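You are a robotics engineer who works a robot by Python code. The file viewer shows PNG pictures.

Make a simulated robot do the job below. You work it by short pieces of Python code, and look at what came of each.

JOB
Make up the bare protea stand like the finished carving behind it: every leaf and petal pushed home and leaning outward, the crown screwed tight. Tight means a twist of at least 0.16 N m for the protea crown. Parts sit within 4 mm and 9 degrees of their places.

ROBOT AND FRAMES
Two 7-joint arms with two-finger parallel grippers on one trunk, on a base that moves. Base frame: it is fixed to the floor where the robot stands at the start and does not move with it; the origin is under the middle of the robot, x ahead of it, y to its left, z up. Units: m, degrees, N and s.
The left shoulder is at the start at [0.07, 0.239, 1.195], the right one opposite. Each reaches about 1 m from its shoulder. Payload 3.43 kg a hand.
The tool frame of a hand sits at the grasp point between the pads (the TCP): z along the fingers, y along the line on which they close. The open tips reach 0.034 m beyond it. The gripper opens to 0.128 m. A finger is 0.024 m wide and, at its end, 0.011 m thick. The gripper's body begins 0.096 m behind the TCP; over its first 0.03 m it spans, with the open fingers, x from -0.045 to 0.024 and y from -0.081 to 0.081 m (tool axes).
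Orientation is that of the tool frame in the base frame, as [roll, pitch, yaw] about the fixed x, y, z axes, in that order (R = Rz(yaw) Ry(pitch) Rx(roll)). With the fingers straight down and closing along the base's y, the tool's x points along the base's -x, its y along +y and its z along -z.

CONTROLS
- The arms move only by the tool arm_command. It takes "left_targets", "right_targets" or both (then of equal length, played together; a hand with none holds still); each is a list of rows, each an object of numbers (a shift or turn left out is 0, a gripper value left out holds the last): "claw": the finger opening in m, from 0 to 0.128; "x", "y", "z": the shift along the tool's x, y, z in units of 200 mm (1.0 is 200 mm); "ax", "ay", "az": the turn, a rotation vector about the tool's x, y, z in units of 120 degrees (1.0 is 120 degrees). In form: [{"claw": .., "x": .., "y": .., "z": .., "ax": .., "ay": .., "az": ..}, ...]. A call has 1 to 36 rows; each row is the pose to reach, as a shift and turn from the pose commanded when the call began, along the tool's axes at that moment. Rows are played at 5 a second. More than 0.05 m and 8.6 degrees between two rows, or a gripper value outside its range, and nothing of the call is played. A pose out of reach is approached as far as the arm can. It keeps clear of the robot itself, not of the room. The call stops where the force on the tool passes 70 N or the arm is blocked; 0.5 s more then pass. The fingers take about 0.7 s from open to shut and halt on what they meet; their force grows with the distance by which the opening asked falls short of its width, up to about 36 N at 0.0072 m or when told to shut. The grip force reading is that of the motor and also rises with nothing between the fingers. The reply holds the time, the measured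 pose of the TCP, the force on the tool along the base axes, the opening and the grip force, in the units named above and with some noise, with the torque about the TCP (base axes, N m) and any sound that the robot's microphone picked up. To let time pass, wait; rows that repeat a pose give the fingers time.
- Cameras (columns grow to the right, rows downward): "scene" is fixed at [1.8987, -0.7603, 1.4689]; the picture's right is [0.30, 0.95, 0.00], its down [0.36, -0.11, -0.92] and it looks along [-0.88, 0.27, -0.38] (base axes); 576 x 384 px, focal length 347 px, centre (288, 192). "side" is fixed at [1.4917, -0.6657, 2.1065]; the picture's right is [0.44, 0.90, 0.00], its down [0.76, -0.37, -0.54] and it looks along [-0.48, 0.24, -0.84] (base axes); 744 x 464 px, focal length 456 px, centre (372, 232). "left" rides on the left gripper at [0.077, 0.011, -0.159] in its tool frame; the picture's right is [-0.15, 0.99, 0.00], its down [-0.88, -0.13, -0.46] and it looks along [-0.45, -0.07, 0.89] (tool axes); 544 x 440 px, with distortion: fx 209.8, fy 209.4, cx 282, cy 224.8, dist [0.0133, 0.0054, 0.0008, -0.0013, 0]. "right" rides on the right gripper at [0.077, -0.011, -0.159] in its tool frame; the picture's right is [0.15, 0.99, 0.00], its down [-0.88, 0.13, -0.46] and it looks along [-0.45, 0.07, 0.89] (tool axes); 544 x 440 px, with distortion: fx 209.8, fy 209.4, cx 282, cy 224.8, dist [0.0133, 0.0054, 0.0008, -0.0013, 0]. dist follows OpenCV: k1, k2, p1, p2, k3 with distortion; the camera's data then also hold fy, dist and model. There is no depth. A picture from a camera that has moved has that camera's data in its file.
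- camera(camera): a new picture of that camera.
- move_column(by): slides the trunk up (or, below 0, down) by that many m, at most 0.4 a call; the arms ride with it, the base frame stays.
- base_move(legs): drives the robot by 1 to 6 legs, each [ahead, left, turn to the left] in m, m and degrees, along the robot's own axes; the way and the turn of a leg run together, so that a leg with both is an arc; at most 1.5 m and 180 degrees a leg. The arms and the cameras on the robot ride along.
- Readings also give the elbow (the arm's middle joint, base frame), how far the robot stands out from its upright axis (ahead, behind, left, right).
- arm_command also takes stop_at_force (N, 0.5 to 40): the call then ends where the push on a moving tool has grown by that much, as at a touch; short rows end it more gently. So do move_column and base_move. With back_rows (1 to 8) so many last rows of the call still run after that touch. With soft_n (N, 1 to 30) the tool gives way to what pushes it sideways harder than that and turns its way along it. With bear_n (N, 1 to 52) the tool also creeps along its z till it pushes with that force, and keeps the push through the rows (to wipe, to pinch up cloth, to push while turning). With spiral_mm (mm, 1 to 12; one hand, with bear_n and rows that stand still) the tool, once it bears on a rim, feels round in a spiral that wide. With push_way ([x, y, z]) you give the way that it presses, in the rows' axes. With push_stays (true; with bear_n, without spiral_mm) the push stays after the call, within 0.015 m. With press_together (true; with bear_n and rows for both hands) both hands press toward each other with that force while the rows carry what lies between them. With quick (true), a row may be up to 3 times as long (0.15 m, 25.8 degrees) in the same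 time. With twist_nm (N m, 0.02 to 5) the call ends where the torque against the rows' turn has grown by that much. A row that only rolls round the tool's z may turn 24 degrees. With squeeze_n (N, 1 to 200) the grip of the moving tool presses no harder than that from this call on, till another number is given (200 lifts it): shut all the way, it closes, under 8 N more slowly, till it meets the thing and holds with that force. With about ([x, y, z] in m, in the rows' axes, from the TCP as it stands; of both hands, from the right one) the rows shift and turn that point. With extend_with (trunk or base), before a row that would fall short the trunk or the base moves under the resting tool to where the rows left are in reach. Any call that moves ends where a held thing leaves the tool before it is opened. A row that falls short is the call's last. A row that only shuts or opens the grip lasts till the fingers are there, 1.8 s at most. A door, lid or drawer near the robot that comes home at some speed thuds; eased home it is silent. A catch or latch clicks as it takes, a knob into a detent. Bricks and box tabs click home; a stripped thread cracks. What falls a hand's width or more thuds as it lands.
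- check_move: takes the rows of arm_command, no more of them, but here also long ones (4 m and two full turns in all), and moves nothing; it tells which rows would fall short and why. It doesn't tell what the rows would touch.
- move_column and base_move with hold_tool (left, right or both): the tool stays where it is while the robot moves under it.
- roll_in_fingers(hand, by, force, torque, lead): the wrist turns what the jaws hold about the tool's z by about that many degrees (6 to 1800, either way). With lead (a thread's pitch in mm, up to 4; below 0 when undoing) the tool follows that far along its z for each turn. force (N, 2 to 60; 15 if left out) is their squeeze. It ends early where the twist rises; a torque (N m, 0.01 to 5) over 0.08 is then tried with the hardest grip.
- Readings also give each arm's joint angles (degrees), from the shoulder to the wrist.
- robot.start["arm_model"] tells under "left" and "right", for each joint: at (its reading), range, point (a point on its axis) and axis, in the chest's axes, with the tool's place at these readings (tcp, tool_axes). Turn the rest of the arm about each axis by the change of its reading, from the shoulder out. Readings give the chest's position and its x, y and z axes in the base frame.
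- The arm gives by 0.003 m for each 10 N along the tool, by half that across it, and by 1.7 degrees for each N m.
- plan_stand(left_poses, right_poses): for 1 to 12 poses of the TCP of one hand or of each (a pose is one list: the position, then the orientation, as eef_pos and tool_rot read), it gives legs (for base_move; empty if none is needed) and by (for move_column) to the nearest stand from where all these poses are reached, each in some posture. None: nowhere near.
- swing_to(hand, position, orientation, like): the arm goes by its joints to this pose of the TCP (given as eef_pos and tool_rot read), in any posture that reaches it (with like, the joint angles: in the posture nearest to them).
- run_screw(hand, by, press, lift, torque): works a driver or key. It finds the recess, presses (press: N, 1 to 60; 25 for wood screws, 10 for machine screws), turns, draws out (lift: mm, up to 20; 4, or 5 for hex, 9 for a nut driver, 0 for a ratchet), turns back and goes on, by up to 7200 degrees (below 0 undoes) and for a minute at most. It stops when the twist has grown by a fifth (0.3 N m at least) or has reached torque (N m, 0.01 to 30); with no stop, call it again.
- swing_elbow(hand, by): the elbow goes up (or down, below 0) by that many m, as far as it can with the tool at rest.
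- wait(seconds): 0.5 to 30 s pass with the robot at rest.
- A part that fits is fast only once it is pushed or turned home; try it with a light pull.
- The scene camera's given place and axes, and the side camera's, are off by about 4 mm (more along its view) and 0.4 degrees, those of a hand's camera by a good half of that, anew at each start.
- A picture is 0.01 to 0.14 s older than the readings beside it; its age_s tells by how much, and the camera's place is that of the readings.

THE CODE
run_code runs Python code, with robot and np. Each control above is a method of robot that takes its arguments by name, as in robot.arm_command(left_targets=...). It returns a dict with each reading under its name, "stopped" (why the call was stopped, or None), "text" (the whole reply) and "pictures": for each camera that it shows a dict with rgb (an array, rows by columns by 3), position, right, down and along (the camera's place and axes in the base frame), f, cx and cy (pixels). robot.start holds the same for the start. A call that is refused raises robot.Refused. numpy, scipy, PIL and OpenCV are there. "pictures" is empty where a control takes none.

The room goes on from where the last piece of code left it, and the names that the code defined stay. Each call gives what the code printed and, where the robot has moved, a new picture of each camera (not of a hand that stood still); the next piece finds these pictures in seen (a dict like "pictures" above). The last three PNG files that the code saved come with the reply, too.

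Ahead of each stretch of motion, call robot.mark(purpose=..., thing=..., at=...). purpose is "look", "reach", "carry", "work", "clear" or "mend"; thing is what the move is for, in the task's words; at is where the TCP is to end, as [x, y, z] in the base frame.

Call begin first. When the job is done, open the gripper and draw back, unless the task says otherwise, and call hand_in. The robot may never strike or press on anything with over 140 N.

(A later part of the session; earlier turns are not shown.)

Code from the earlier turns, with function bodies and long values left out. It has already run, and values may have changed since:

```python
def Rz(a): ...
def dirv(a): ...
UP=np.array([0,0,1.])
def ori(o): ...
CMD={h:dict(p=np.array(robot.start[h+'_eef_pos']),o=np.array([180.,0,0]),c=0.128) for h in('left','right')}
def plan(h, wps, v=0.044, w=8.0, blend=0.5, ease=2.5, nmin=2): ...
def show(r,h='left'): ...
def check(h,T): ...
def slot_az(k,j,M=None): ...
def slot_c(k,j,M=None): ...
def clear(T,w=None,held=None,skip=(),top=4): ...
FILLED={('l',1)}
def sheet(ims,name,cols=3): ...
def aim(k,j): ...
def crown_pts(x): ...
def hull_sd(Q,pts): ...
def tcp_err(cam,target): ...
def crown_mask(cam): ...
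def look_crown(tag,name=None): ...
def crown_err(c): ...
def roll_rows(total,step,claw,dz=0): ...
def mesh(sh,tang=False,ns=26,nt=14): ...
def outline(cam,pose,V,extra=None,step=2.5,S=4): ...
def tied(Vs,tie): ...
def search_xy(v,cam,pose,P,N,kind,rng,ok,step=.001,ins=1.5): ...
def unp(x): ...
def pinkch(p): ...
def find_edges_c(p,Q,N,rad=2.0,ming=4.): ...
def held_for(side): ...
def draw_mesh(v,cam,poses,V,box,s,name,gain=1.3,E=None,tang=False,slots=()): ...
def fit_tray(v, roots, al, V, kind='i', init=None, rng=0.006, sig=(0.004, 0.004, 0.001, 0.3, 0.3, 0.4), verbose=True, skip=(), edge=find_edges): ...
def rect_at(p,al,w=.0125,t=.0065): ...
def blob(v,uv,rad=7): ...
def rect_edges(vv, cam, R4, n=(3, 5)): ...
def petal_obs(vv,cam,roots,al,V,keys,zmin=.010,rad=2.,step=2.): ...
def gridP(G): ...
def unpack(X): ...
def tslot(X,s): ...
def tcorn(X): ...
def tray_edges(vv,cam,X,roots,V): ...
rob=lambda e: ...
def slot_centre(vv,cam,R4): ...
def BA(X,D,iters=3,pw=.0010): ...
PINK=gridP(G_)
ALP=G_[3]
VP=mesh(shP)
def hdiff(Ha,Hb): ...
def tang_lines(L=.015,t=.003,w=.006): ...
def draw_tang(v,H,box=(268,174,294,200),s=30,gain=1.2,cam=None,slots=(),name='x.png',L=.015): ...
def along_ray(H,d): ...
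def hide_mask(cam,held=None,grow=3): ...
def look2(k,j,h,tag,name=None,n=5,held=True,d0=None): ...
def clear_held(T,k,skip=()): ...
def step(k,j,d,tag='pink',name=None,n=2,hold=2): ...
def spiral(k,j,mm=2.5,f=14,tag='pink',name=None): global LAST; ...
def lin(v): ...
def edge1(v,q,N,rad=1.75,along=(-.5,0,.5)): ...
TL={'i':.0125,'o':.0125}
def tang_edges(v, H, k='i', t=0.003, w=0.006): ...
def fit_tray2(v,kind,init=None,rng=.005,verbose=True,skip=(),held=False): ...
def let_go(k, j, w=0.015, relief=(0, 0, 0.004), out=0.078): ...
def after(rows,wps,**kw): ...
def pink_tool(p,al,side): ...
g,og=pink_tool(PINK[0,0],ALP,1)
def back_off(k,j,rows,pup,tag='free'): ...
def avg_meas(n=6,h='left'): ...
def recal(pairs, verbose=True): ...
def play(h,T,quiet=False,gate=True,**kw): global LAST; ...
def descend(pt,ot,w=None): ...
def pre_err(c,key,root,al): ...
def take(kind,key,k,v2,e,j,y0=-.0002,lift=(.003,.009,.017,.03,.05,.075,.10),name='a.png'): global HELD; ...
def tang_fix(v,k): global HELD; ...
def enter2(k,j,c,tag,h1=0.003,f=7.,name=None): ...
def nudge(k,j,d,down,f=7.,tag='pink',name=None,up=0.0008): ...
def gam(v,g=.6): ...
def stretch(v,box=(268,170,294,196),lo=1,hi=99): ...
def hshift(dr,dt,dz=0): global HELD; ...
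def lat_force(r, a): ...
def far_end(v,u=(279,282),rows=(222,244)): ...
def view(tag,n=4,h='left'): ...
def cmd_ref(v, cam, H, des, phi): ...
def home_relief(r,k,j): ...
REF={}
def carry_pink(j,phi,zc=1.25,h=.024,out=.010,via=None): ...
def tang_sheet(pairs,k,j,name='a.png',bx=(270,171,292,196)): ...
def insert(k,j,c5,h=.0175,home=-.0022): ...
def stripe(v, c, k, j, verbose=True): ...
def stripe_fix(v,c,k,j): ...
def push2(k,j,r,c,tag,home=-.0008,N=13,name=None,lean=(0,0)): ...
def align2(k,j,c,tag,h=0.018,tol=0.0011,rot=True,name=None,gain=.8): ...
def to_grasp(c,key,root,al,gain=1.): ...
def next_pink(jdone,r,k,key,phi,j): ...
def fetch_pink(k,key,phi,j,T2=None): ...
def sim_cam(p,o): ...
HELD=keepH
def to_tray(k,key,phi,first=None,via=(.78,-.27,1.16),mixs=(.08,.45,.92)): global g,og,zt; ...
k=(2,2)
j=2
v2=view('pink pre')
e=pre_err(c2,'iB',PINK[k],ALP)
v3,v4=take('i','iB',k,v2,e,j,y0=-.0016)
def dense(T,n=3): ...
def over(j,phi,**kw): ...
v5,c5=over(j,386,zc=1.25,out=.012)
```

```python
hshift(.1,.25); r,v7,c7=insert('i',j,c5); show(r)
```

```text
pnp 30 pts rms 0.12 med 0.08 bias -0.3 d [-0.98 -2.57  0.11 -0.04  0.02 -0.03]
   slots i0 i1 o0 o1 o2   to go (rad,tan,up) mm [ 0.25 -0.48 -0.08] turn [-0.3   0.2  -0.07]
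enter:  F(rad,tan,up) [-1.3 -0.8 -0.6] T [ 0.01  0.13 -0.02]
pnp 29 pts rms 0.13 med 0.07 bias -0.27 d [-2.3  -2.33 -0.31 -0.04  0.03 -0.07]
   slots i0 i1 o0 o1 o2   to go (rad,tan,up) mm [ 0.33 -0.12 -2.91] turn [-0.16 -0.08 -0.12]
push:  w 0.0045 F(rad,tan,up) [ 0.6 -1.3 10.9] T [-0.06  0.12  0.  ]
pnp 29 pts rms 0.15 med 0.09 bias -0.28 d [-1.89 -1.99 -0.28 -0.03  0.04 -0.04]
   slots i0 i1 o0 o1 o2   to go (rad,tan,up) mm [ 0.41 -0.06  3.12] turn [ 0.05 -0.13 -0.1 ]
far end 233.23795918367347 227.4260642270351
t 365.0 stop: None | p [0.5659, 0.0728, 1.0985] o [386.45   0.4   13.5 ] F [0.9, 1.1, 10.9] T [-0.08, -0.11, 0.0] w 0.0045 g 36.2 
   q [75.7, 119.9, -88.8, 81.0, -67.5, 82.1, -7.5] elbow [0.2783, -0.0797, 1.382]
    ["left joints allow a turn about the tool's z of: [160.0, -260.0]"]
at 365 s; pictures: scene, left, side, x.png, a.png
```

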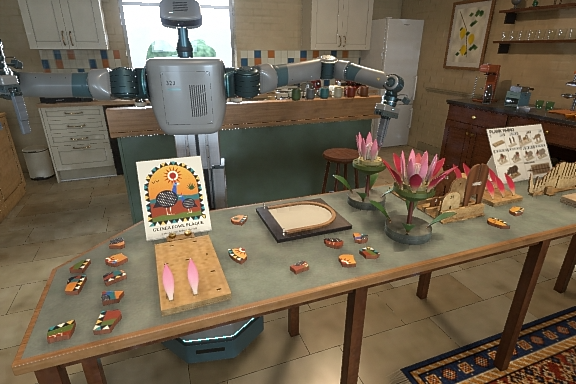

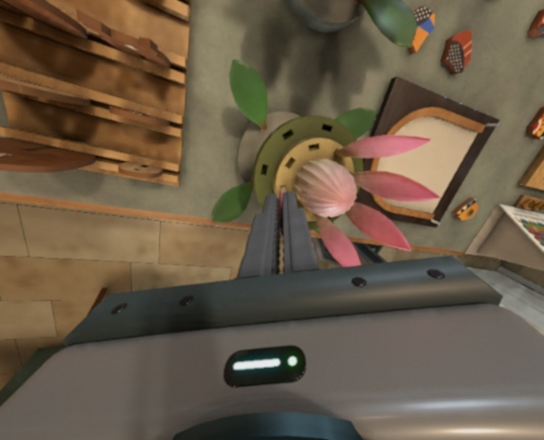

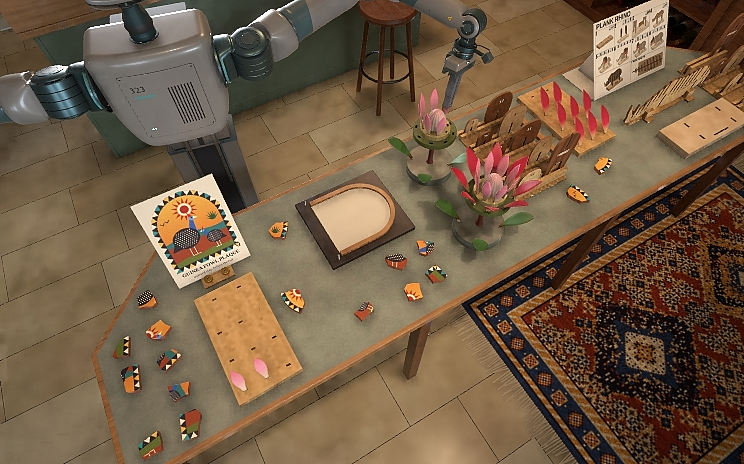

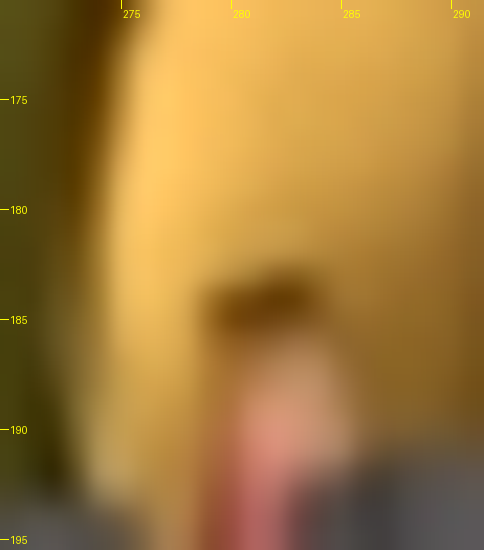

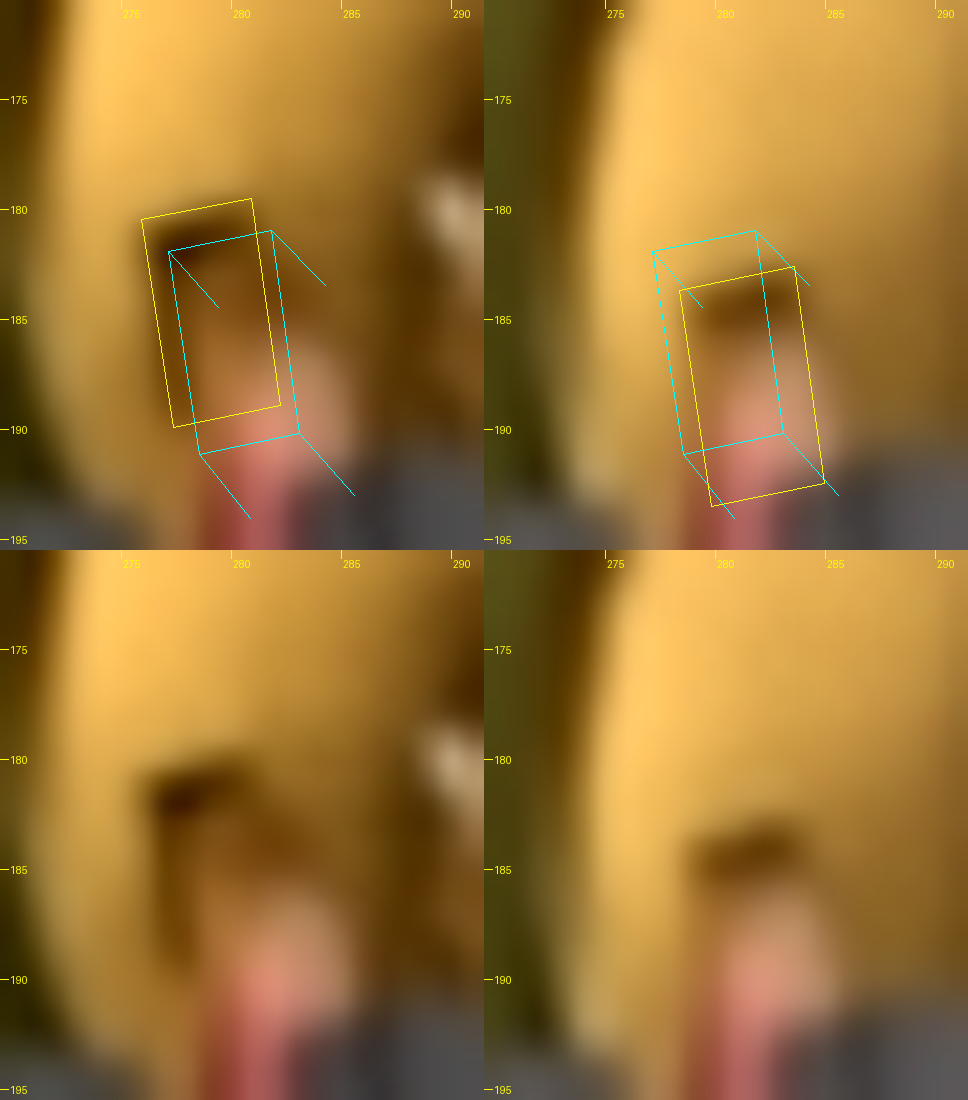

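```python
r,v7,c7=step('i',j,[0,0,-.002],hold=0)
rows,pup=let_go('i',2,relief=home_relief(r,'i',2)); vf,cf=back_off('i',2,rows,pup); REF['stand']=vf
draw_mesh(vf,cf,[(slot_c(kk,jj)-.0012*UP,Rz(slot_az(kk,jj))) for kk,jj in FILLED if kk=='i'],VP,(230,100,430,280),4.5,'b.png',gain=1.4)
k=(2,1); j=1; p0=CMD['left']['p']; o0=CMD['left']['o']
T2=to_tray(k,'iB',455,first=[(p0+[.04,-.035,.028],o0,.018)],via=(.77,-.24,1.19),mixs=(0,.15,.7)); print(g,og); clear(dense(T2)); print(check('left',np.r_[T2,[np.r_[g,og,.018]],[np.r_[g+.1*UP,og,.018]]]))
```

```text
step: None [0. 0. 0.] F(rad,tan,up) [ 1.  -1.9 16.2] T [-0.09  0.19  0.01]
pnp 29 pts rms 0.14 med 0.07 bias -0.28 d [-1.87 -2.02 -0.25 -0.03  0.04 -0.04]
   slots i0 i1 o0 o1 o2   to go (rad,tan,up) mm [ 0.37 -0.09  3.16] turn [ 0.14 -0.18 -0.11]
F(rad,tan,up) [0.1 0.2 0.3] T [ 0.    0.01 -0.03]
pnp 24 pts rms 0.14 med 0.09 bias -0.31 d [-1.09 -3.21 -0.41 -0.04  0.04 -0.01]
   slots i0 i1 o0 o1 o2 o3 
[ 1.037  -0.7796  0.9033] [454.9336  -0.3647  14.3296]
clearance mm [('pink(2, 1)/finger', 13), ('i2/finger', 24), ('i7/finger', 42), ('i6/finger', 45)]
every row is in reach
at 367 s; pictures: scene, left, side, b.png
```

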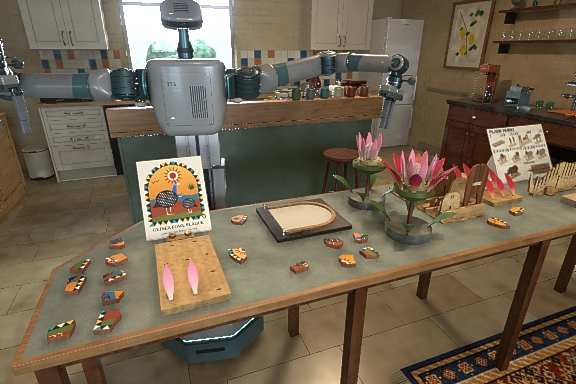

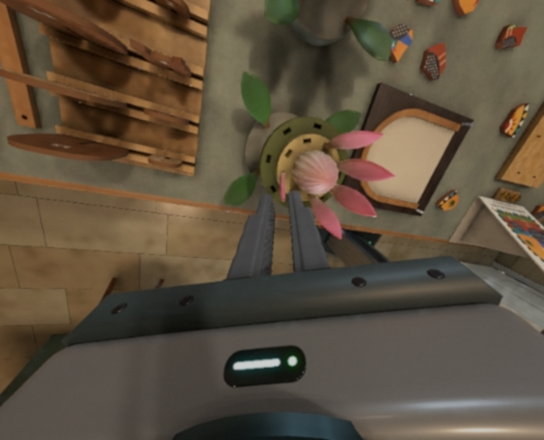

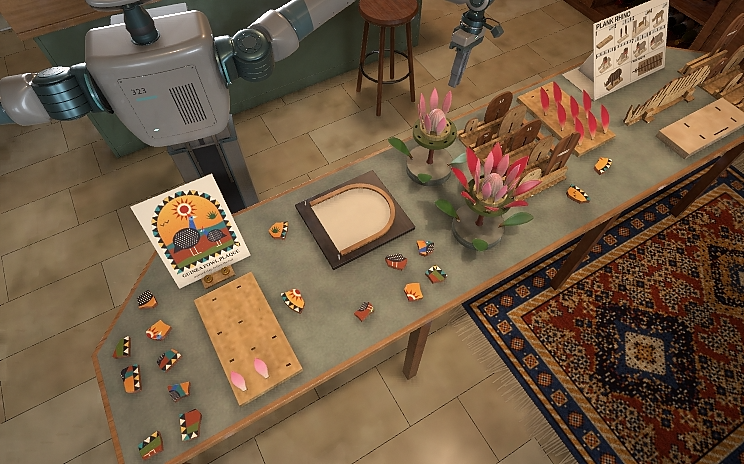

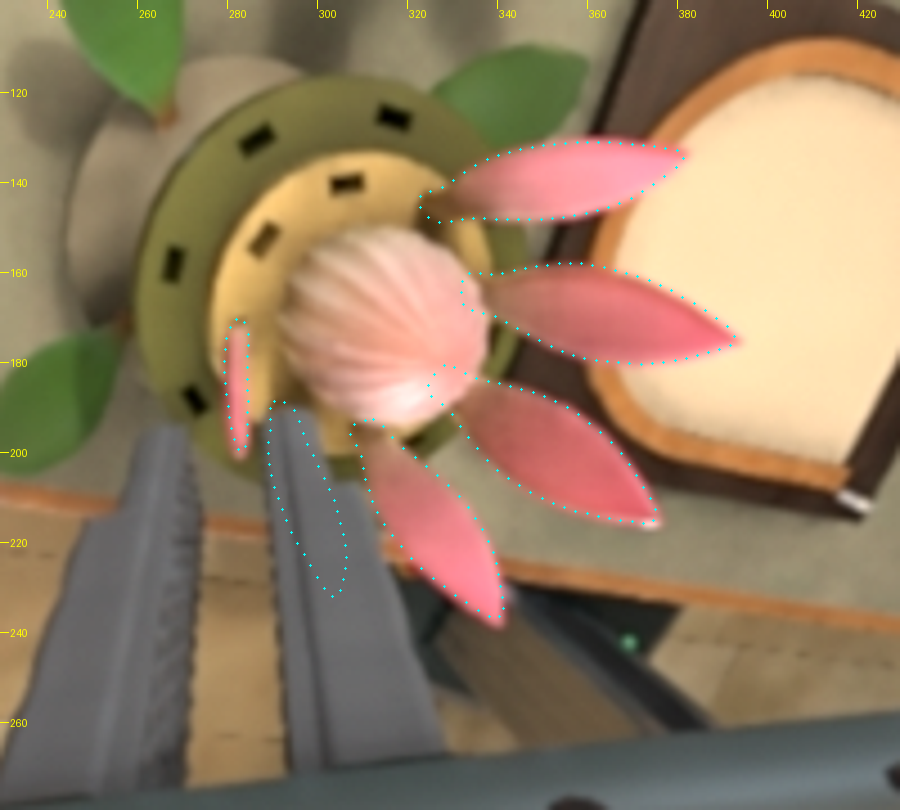

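```python
Y0={'iA':-.0004,'iB':-.0010}
def fetch_pink(k,key,phi,j,T2=None):
    if T2 is None: T2=to_tray(k,key,phi)
    if clear(dense(T2))<.0095: raise RuntimeError('clearance')
    r=play('left',T2); v=view('pink hover'); c=fit_tray2(v,'i',init=REF['tray']['td']); e=pre_err(c,key,PINK[k],ALP)
    if np.abs(e[:2]).max()>.008: raise RuntimeError('landing')
    pt,ot=to_grasp(c,key,PINK[k],ALP,gain=.65); pt=pt-Y0[key]*ori(ot)[:,1]; r=play('left',descend(pt,ot),quiet=True)
    v2=view('pink pre'); c2=fit_tray2(v2,'i',init=v['td'],rng=.002); e=pre_err(c2,key,PINK[k],ALP); REF['tray']=v2
    draw_mesh(v2,c2,[(PINK[k],Rz(ALP))],VP,(255,170,305,250),8,'b.png',gain=1.2)
    if np.abs(e).max()>.0035: raise RuntimeError('pre')
    v3,v4=take('i',key,k,v2,e,j,y0=Y0[key]); tang_fix(v4,'i'); print([round(float(far_end(x)),2) for x in (v2,v3,v4)]); return v3,v4
v3,v4=fetch_pink(k,'iB',455,j,T2)
```

```text
clearance mm [('pink(2, 1)/finger', 13), ('i2/finger', 24), ('i7/finger', 42), ('i6/finger', 45)]
t 374.1 stop: None | p [1.022, -0.7834, 0.9724] o [454.86  -0.3   14.3 ] F [0.1, -0.4, -0.4] T [-0.01, 0.01, -0.03] w 0.0175 g 0.1 
   q [66.7, 11.1, -70.6, 75.8, -129.7, 92.9, 160.4] elbow [0.8029, -0.4856, 1.1747]
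    ["left joints allow a turn about the tool's z of: [340.0, -30.0]"]
tray [(29, 1.16), (14, 0.47), (64, 0.18)] d [-2.27 -4.14  0.87 -0.3  -0.06 -0.41]
tcp to go (tool) mm [ 0.96  1.21 70.32] turn [-0.06 -0.37  0.3 ]
tray [(41, 0.62), (10, 0.33), (31, 0.22)] d [-1.19 -3.29  0.3  -0.25  0.05 -0.33]
tcp to go (tool) mm [0.65 1.15 0.64] turn [ 0.08 -0.05 -0.09]
shut w 0.0047 g 35.7 F(rad,tan,up) [ 1.8  0.2 -0.6] T [ 0.   -0.22 -0.01]
tray [(4, 0.97), (12, 0.35), (32, 0.17)] d [-3.41 -4.29 -0.71 -0.32  0.2  -0.37]
tcp to go (tool) mm [ 1.29 -0.2   0.92] turn [ 0.21  0.42 -0.12]
  dH (rad,tan,up) mm [-0.62 -0.95 -0.78] deg [ 0.21  0.42 -0.12]
lifted w 0.0047 None F(rad,tan,up) [ 0.1 -0.2  0.9] T [-0.01 -0.04 -0.01]
   near [0.12 0.17 0.16] 0.32 [ 0.   -0.79]
   outer [-0.14 -0.23 -0.3  -0.21 -0.04] 0.36 [0.78 0.  ]
   slant [0.03 0.05 0.04] 0.35 [-0.66 -0.5 ]
tang fix mm [-0.11 -0.13] res [-0.02  0.03  0.1 ]
[223.43, 227.44, 232.32]
at 379 s; pictures: scene, left, side, b.png, x.png, a.png
```

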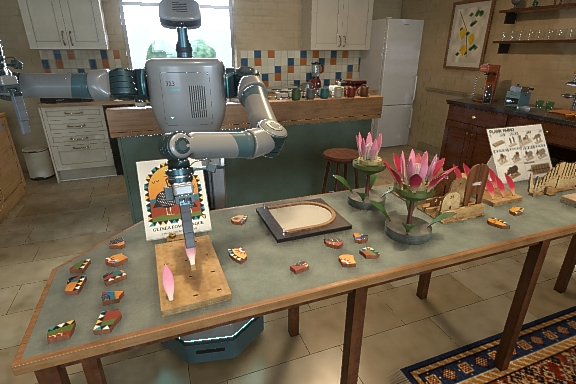

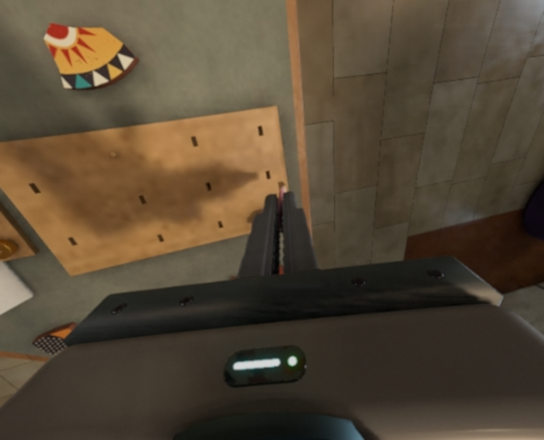

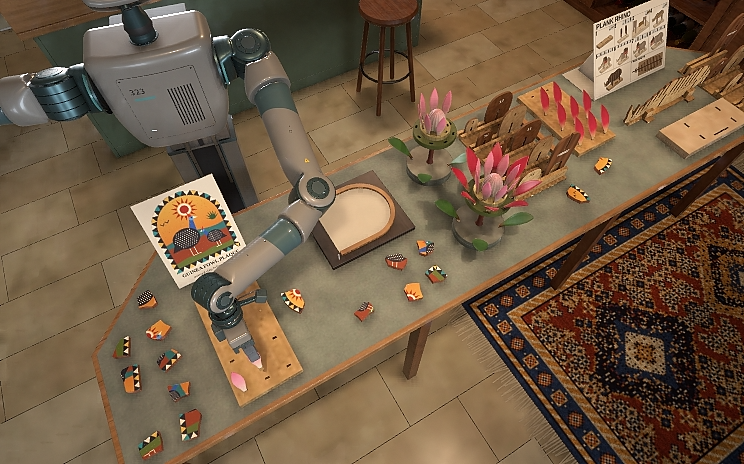

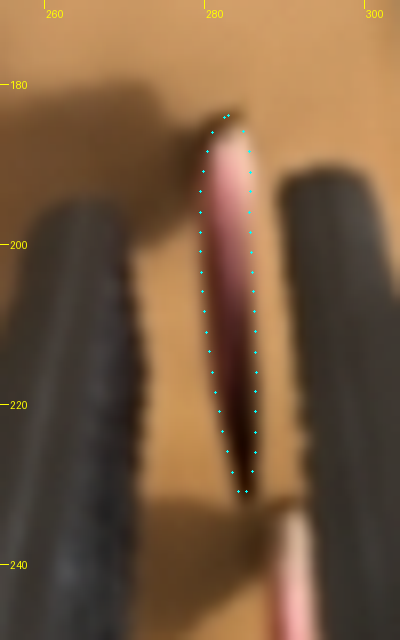

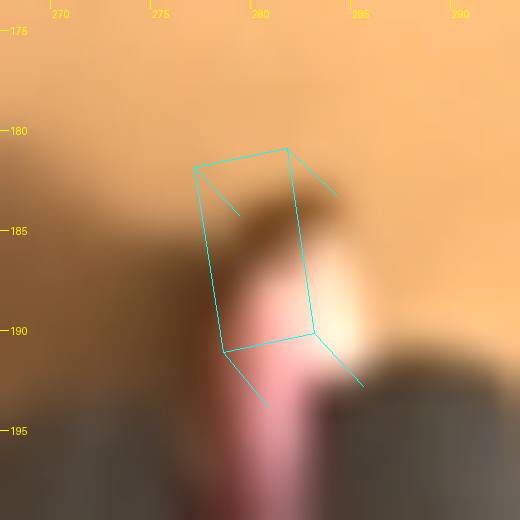

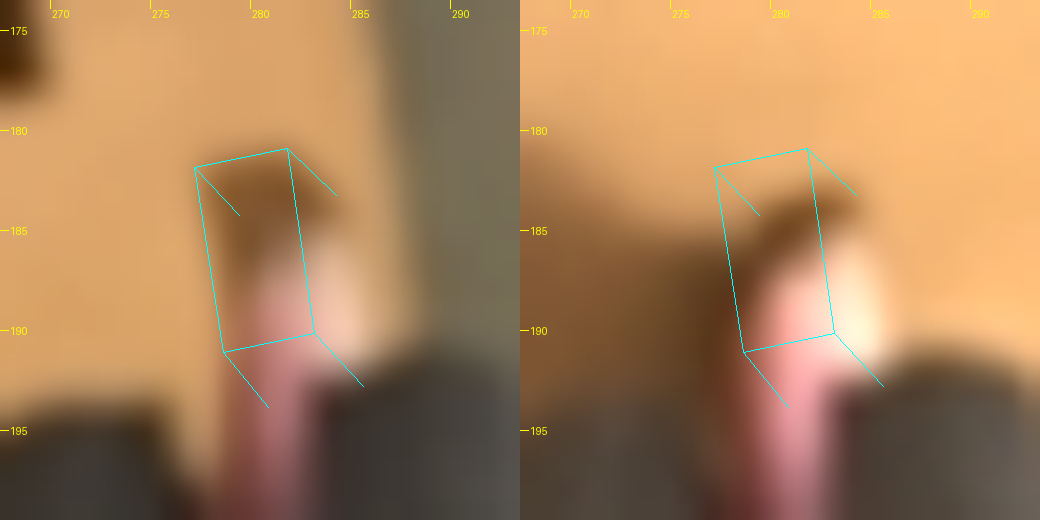

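```python
def carry_round(j,phi,pts,h=.024):
    a=slot_az('i',j); R_=REF['stand']; pt,ot=cmd_ref(R_,R_['fit'],HELD,(aim('i',j)+h*UP,Rz(a)),phi); o0=CMD['left']['o']; p0=CMD['left']['p']; mix=lambda f_:o0+(ot-o0)*f_
    return plan('left',[([p0[0]*.6+.33,-.56,1.10],mix(.15),0)]+[(p,mix(f_),0) for p,f_ in pts]+[(pt+.028*UP+.004*dirv(a),ot,0),(pt,ot,0)])
for T in (carry_pink(j,341,zc=1.24,via=[.76,-.22,1.235],out=.012),carry_round(j,341,[([.745,-.2,1.20],.7),([.69,.03,1.21],.95),([.625,.092,1.195],1)])):
    D=dense(T); print(len(T),check('left',T)[:200]); clear_held(D,'i'); clear_held(D[:-16],'i'); clear(D,w=.005)
```

```text
28 every row is in reach
part clearance mm [('stand', 8), ('crown', 15), ('i2', 21)]
part clearance mm [('i7', 23), ('crown', 39), ('i6', 42)]
clearance mm [('i2/finger', 21), ('crown/finger', 30), ('i3/finger', 57), ('i7/finger', 58)]
27 every row is in reach
part clearance mm [('stand', 8), ('crown', 15), ('i7', 17)]
part clearance mm [('i7', 17), ('crown', 38), ('pink(2, 0)', 59)]
clearance mm [('i2/finger', 21), ('crown/finger', 30), ('i3/finger', 57), ('i7/finger', 58)]
at 379 s; pictures: scene, side
```

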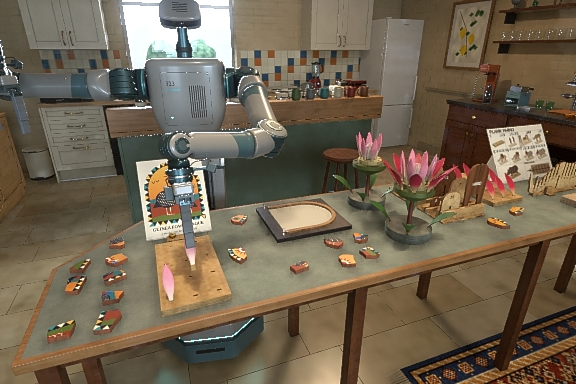

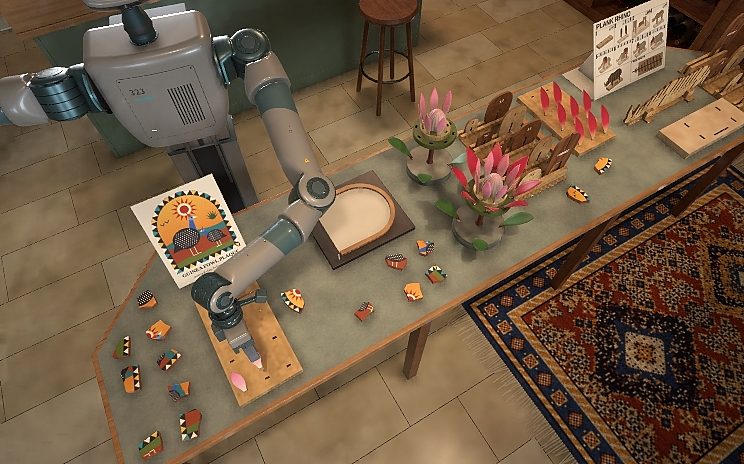

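```python
v5,c5=over(j,341,zc=1.243,via=[.76,-.22,1.238],out=.012); stripe(v5,c5,'i',j)
```

```text
clearance mm [('i2/finger', 21), ('crown/finger', 30), ('i3/finger', 57), ('i7/finger', 58)]
part clearance mm [('stand', 8), ('crown', 15), ('i2', 21)]
t 385.5 stop: None | p [0.6121, 0.0779, 1.1265] o [341.06  -0.3   13.5 ] F [0.4, 0.1, -0.6] T [-0.03, -0.01, 0.01] w 0.0047 g 35.9 
   q [52.5, 111.9, -72.1, 72.9, -63.1, 87.7, -51.2] elbow [0.3587, -0.0674, 1.4204]
    ["left joints allow a turn about the tool's z of: [120.0, -290.0]"]
pnp 18 pts rms 0.13 med 0.08 bias -0.27 d [-4.04 -1.3  -0.58 -0.03  0.05  0.  ]
   slots i0 o0 o1   to go (rad,tan,up) mm [-2.07 -0.76 -1.52] turn [0.15 0.09 0.25]
far end 232.31683043587805 235.97536788227768
  stripe near gap 3.25 tang edge 0.65 slot edge -0.34 levels [0.78 0.18 1.  ] blur 0.94 rms 0.85
at 386 s; pictures: scene, left, side, x.png, a.png
```

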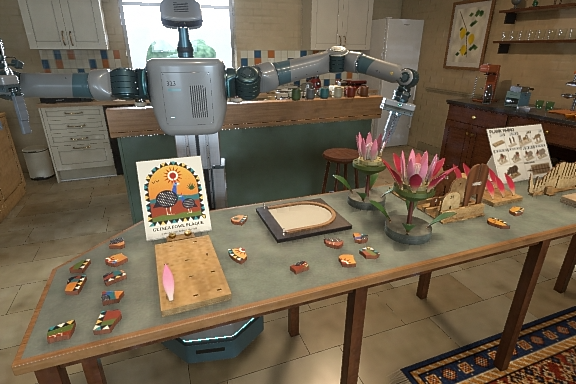

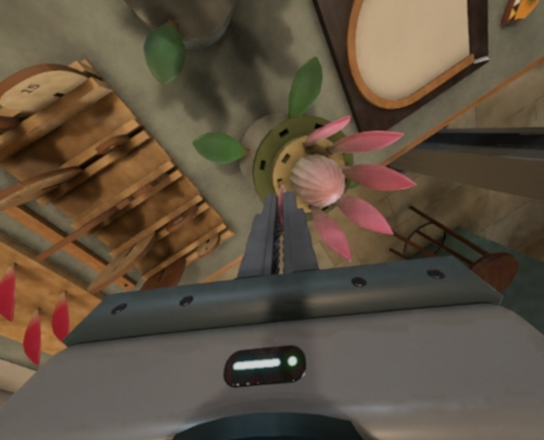

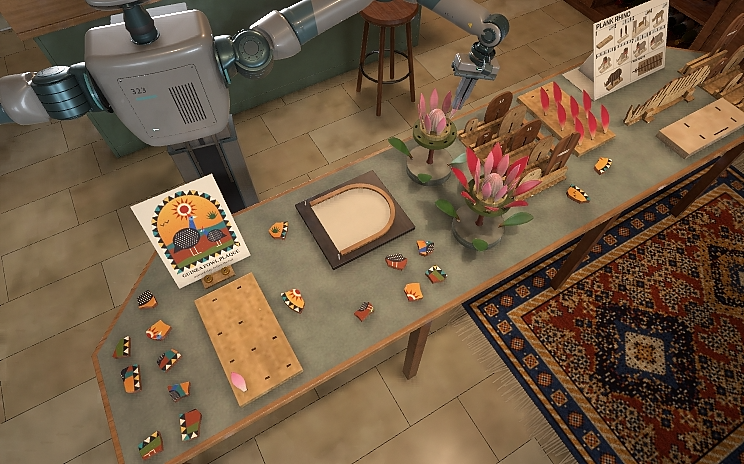

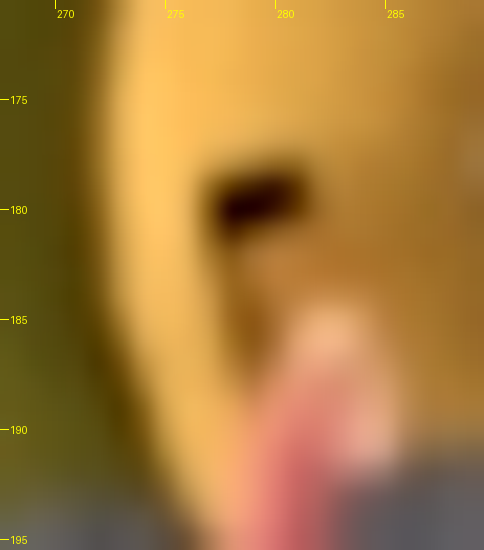

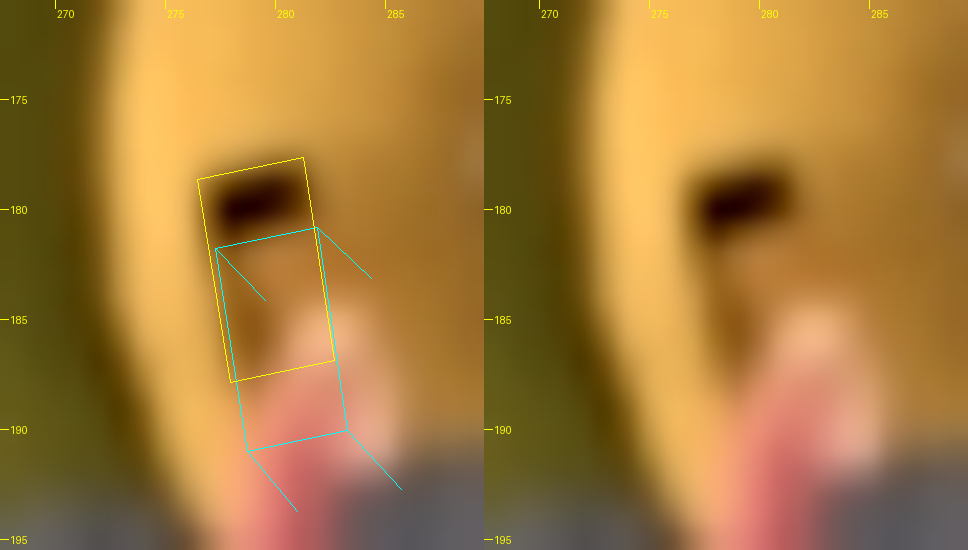

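```python
hshift(.15,-.45); r,v7,c7=insert('i',j,c5,home=-.0032); show(r)
```

```text
pnp 18 pts rms 0.11 med 0.05 bias -0.3 d [-3.29 -0.41  0.3  -0.01  0.04 -0.  ]
   slots i0 o0 o1   to go (rad,tan,up) mm [ 0.65 -0.57  1.76] turn [0.19 0.11 0.22]
enter:  F(rad,tan,up) [-1.5  0.3  0.4] T [-0.05  0.13  0.04]
pnp 18 pts rms 0.12 med 0.07 bias -0.25 d [-3.04 -0.12  0.12 -0.    0.04 -0.  ]
   slots i0 o0 o1   to go (rad,tan,up) mm [-0.04  0.11 -2.05] turn [ 0.   -0.07  0.17]
push:  w 0.0048 F(rad,tan,up) [ 1.   0.4 14. ] T [0.06 0.11 0.04]
pnp 18 pts rms 0.12 med 0.06 bias -0.26 d [-3.06 -0.5  -0.02 -0.01  0.04 -0.01]
   slots i0 o0 o1   to go (rad,tan,up) mm [ 0.26 -0.15  3.  ] turn [ 0.35 -0.   -0.04]
far end 236.7846376811594 242.01827242524917
t 389.3 stop: None | p [0.6116, 0.0749, 1.0977] o [341.15  -0.4   13.5 ] F [0.0, 1.1, 14.0] T [-0.09, 0.09, 0.04] w 0.0048 g 36.4 
   q [52.8, 110.9, -76.4, 72.9, -61.9, 83.8, -52.1] elbow [0.3656, -0.0673, 1.4103]
    ["left joints allow a turn about the tool's z of: [120.0, -290.0]"]
at 389 s; pictures: scene, left, side, x.png, a.png
```

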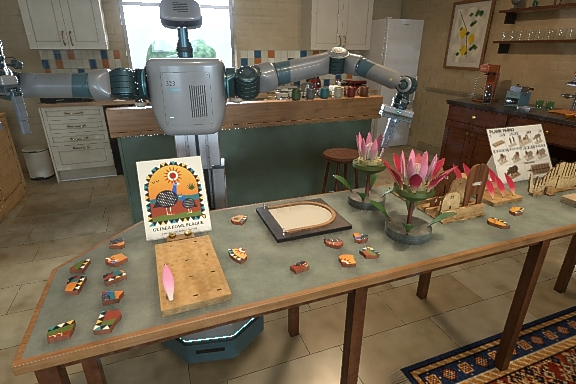

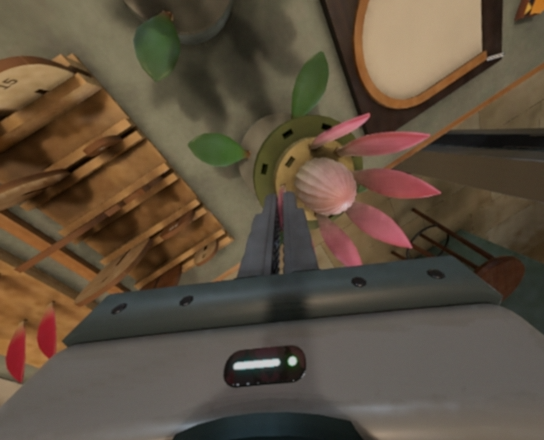

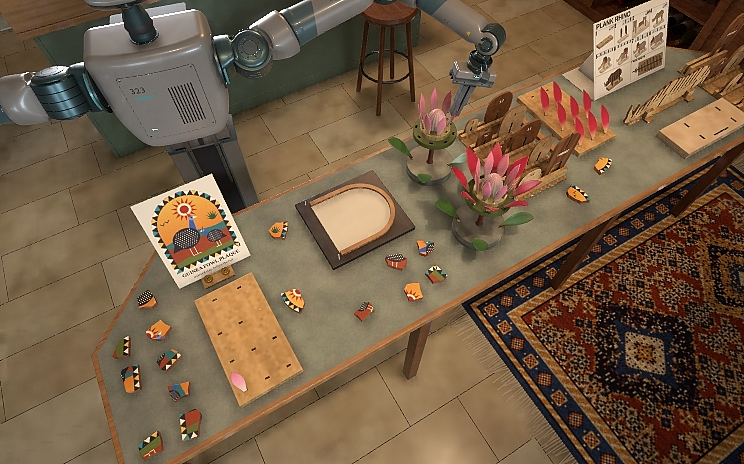

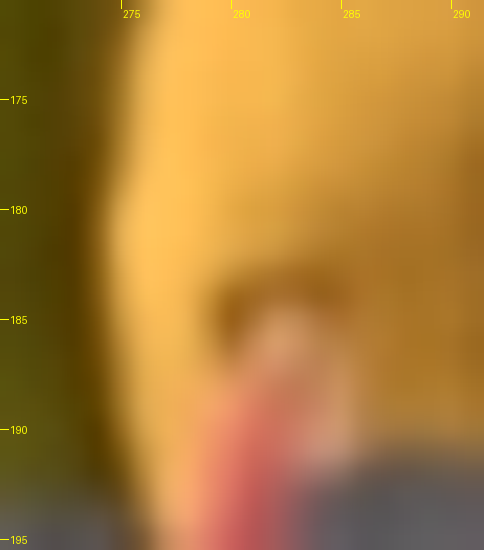

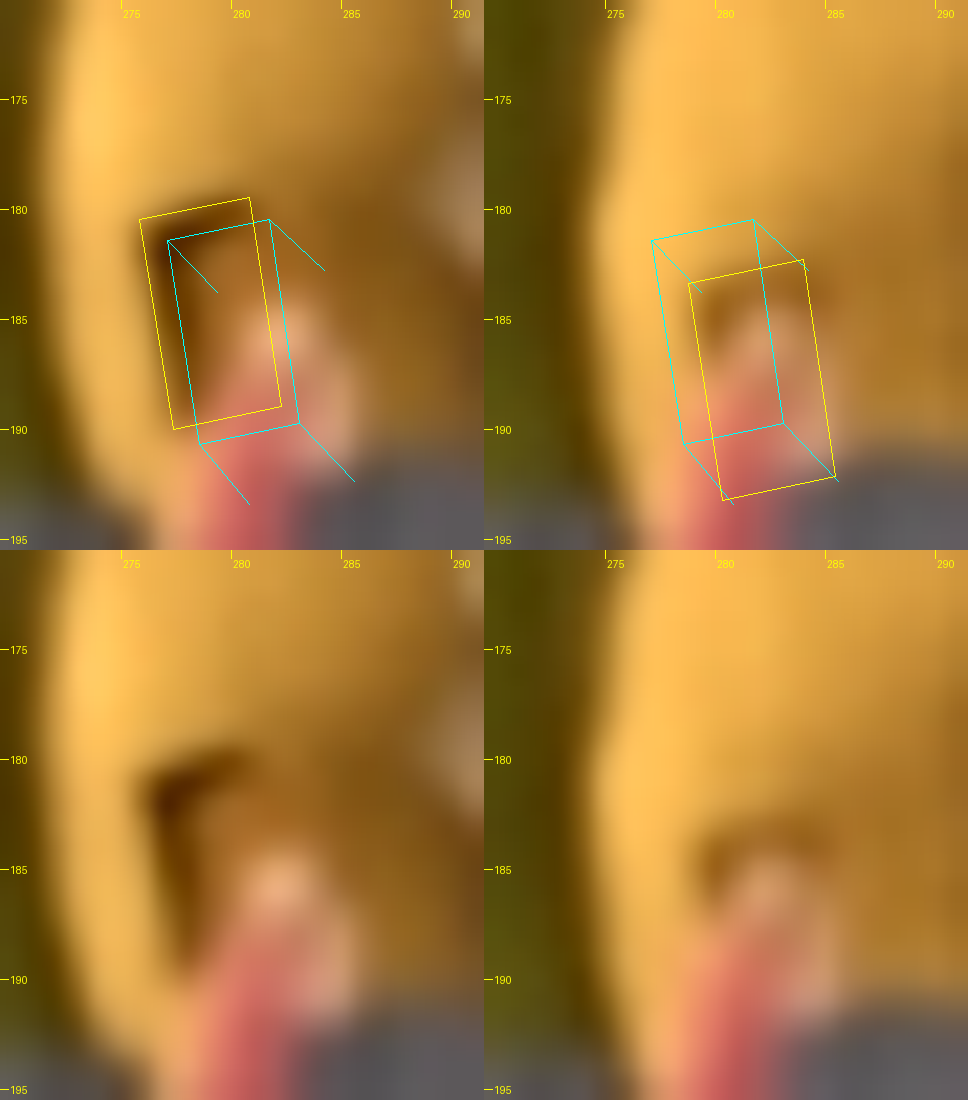

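```python
rows,pup=let_go('i',1,relief=home_relief(r,'i',1)); vf,cf=back_off('i',1,rows,pup); REF['stand']=vf
draw_mesh(vf,cf,[(slot_c(kk,jj)-.0012*UP,Rz(slot_az(kk,jj))) for kk,jj in FILLED if kk=='i'],VP,(230,100,430,280),4.5,'c.png',gain=1.4)
k=(2,0); j=0; p0=CMD['left']['p']; o0=CMD['left']['o']
T2=to_tray(k,'iB',455,first=[(p0+[.045,-.035,.02],o0+[4,0,0],.018)],via=(.77,-.24,1.18),mixs=(0,.35,.8)); print(g,og); t_=check('left',np.r_[T2,[np.r_[g,og,.018]],[np.r_[g+.1*UP,og,.018]]]); print(t_)
if 'every row' in t_: v3,v4=fetch_pink(k,'iB',455,j,T2)
```

```text
F(rad,tan,up) [ 0.3 -0.4  0.2] T [-0.02 -0.01  0.02]
pnp 16 pts rms 0.14 med 0.07 bias -0.22 d [-4.64 -0.61  0.42 -0.02  0.06 -0.  ]
   slots i0 o0 o1 o2 
[ 1.0454 -0.8442  0.9032] [455.0417  -0.3284  14.0384]
every row is in reach
clearance mm [('pink(2, 0)/finger', 12), ('i1/finger', 24), ('i7/finger', 41), ('i2/finger', 44)]
t 398.3 stop: None | p [1.0296, -0.8452, 0.9715] o [454.86  -0.3   13.9 ] F [-0.5, 0.2, 0.1] T [0.01, 0.0, 0.02] w 0.0177 g 0.1 
   q [65.7, 0.9, -65.4, 63.5, -135.8, 93.2, 156.0] elbow [0.7904, -0.5631, 1.1714]
    ["left joints allow a turn about the tool's z of: [340.0, -30.0]"]
tray [(18, 1.13), (16, 0.46), (66, 0.23)] d [-4.76 -2.74 -0.33 -0.2   0.03 -0.36]
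tcp to go (tool) mm [-1.28  0.88 68.99] turn [0.07 0.06 0.22]
tray [(36, 0.57), (14, 0.37), (52, 0.3)] d [-3.77 -3.29  0.58 -0.26  0.14 -0.33]
tcp to go (tool) mm [ 1.25 -0.13  0.98] turn [ 0.16  0.23 -0.26]
shut w 0.0043 g 36.1 F(rad,tan,up) [ 2.1 -1.3  1.3] T [-0.06 -0.25  0.03]
tray [(4, 0.73), (14, 0.36), (53, 0.29)] d [-4.14 -3.4   0.59 -0.24  0.08 -0.35]
tcp to go (tool) mm [ 0.7  -0.11  0.87] turn [ 0.25  0.24 -0.26]
  dH (rad,tan,up) mm [-0.44 -0.25 -0.78] deg [ 0.25  0.24 -0.26]
lifted w 0.0043 None F(rad,tan,up) [ 0.2 -0.2  0.9] T [-0.   -0.03  0.  ]
   near [0.2  0.26 0.26] 0.3 [ 0.   -0.79]
   outer [-0.07 -0.09 -0.17 -0.09   nan] 0.27 [0.78 0.  ]
   slant [0.06 0.06 0.04] 0.3 [-0.66 -0.5 ]
tang fix mm [ 0.03 -0.26] res [-0.03  0.04  0.14]
[230.9, 232.1, 232.42]
at 403 s; pictures: scene, left, side, b.png, x.png, a.png
```

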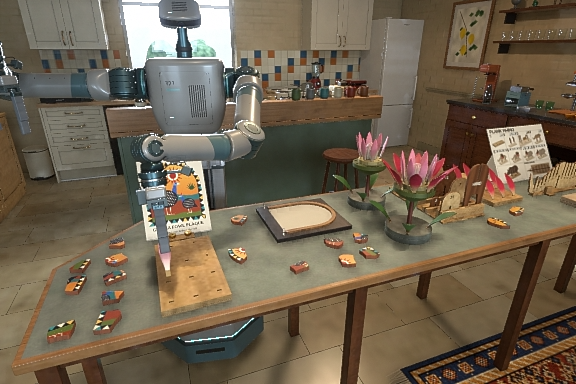

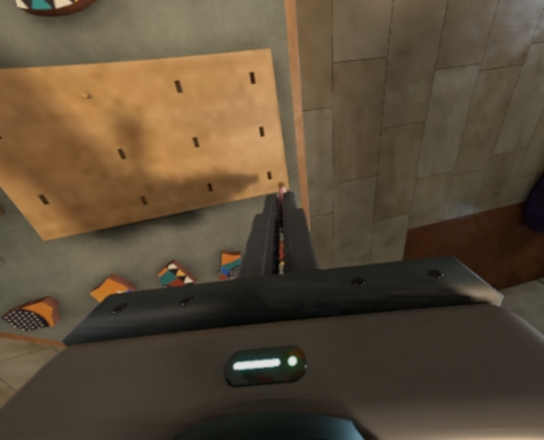

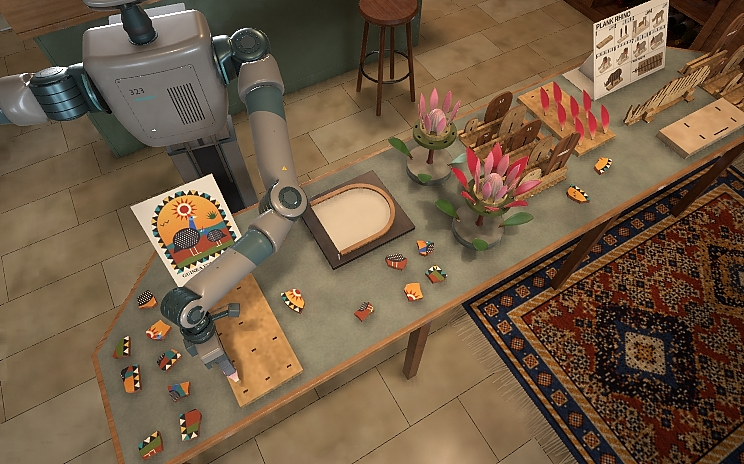

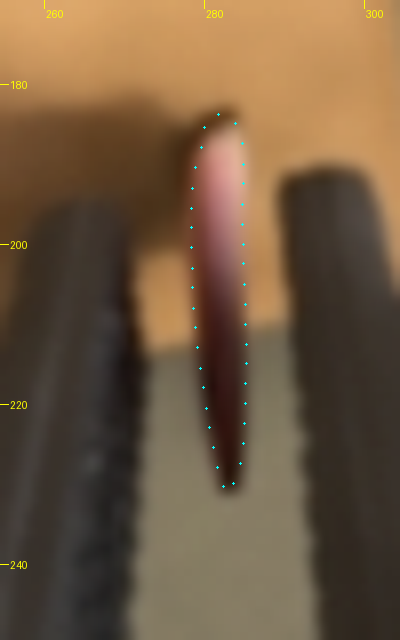

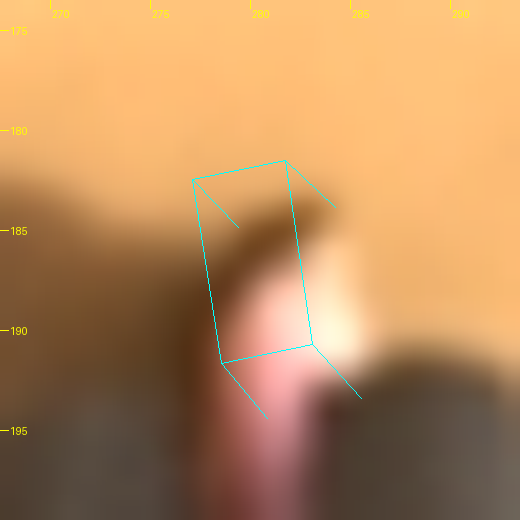

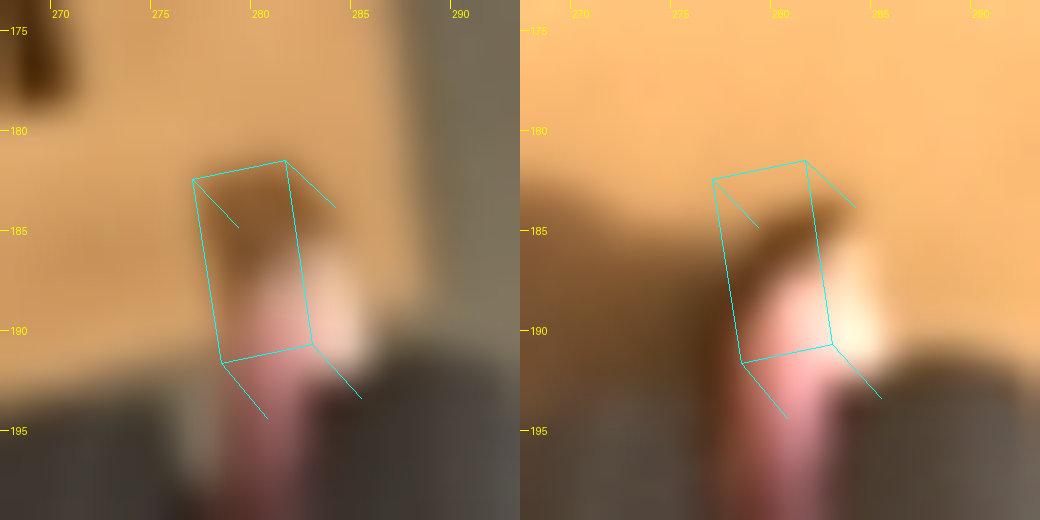

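```python
C_=[carry_pink(j,296,zc=1.235,via=[.77,-.22,1.22],out=.02),carry_round(j,296,[([.77,-.22,1.17],.75),([.71,.045,1.185],.98),([.668,.052,1.175],1)])]
for T in C_:
    D=dense(T); print(len(T),check('left',T)[:200]); clear_held(D,'i'); clear_held(D[:-16],'i'); clear(D,w=.005)
```

```text
29 every row is in reach
part clearance mm [('stand', 10), ('crown', 14), ('i7', 14)]
part clearance mm [('i7', 14), ('i1', 46), ('crown', 47)]
clearance mm [('i7/finger', 21), ('i1/finger', 22), ('crown/finger', 29), ('i6/finger', 57)]
30 every row is in reach
part clearance mm [('stand', 10), ('crown', 14), ('i7', 19)]
part clearance mm [('i7', 29), ('crown', 59), ('i1', 63)]
clearance mm [('i7/finger', 21), ('i1/finger', 22), ('crown/finger', 29), ('i6/finger', 57)]
at 403 s; pictures: scene, side
```

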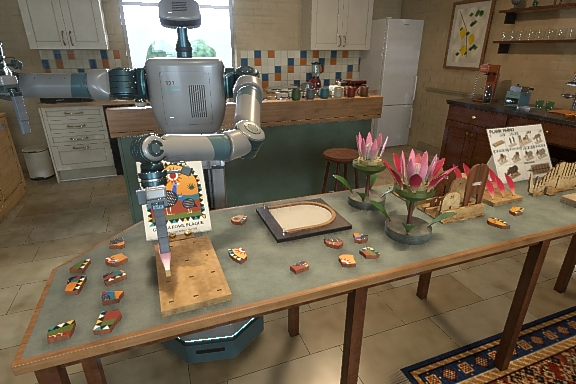

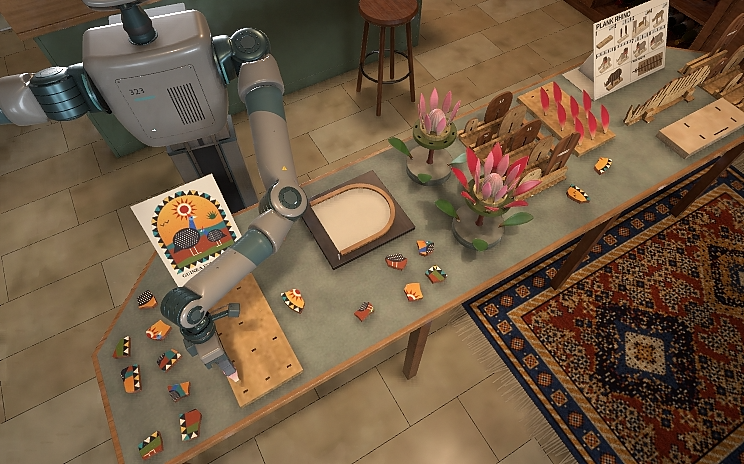

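```python
r=play('left',C_[1]); v5,c5=look2('i',j,.024,'pink over','b.png'); print('far end',far_end(v4),far_end(v5)); tang_sheet([(v5,c5)],'i',j,bx=(268,171,290,196)); stripe(v5,c5,'i',j)
```

```text
t 410.4 stop: None | p [0.6518, 0.0397, 1.1254] o [296.39  -0.1   13.8 ] F [-0.7, 0.4, -0.4] T [0.05, -0.02, 0.0] w 0.0043 g 35.6 
   q [54.9, 106.4, -66.6, 80.8, -76.6, 94.7, -80.5] elbow [0.3904, -0.0617, 1.4006]
    ["left joints allow a turn about the tool's z of: [90.0, -330.0]"]
pnp 12 pts rms 0.1 med 0.06 bias -0.22 d [-2.77  2.12  0.25  0.04  0.04 -0.  ]
   slots o0 o7   to go (rad,tan,up) mm [-1.49  2.44  1.95] turn [-0.27 -0.09 -0.1 ]
far end 232.42289442467379 238.2811129069499
at 410 s; pictures: scene, left, side, b.png, x.png, a.png
```

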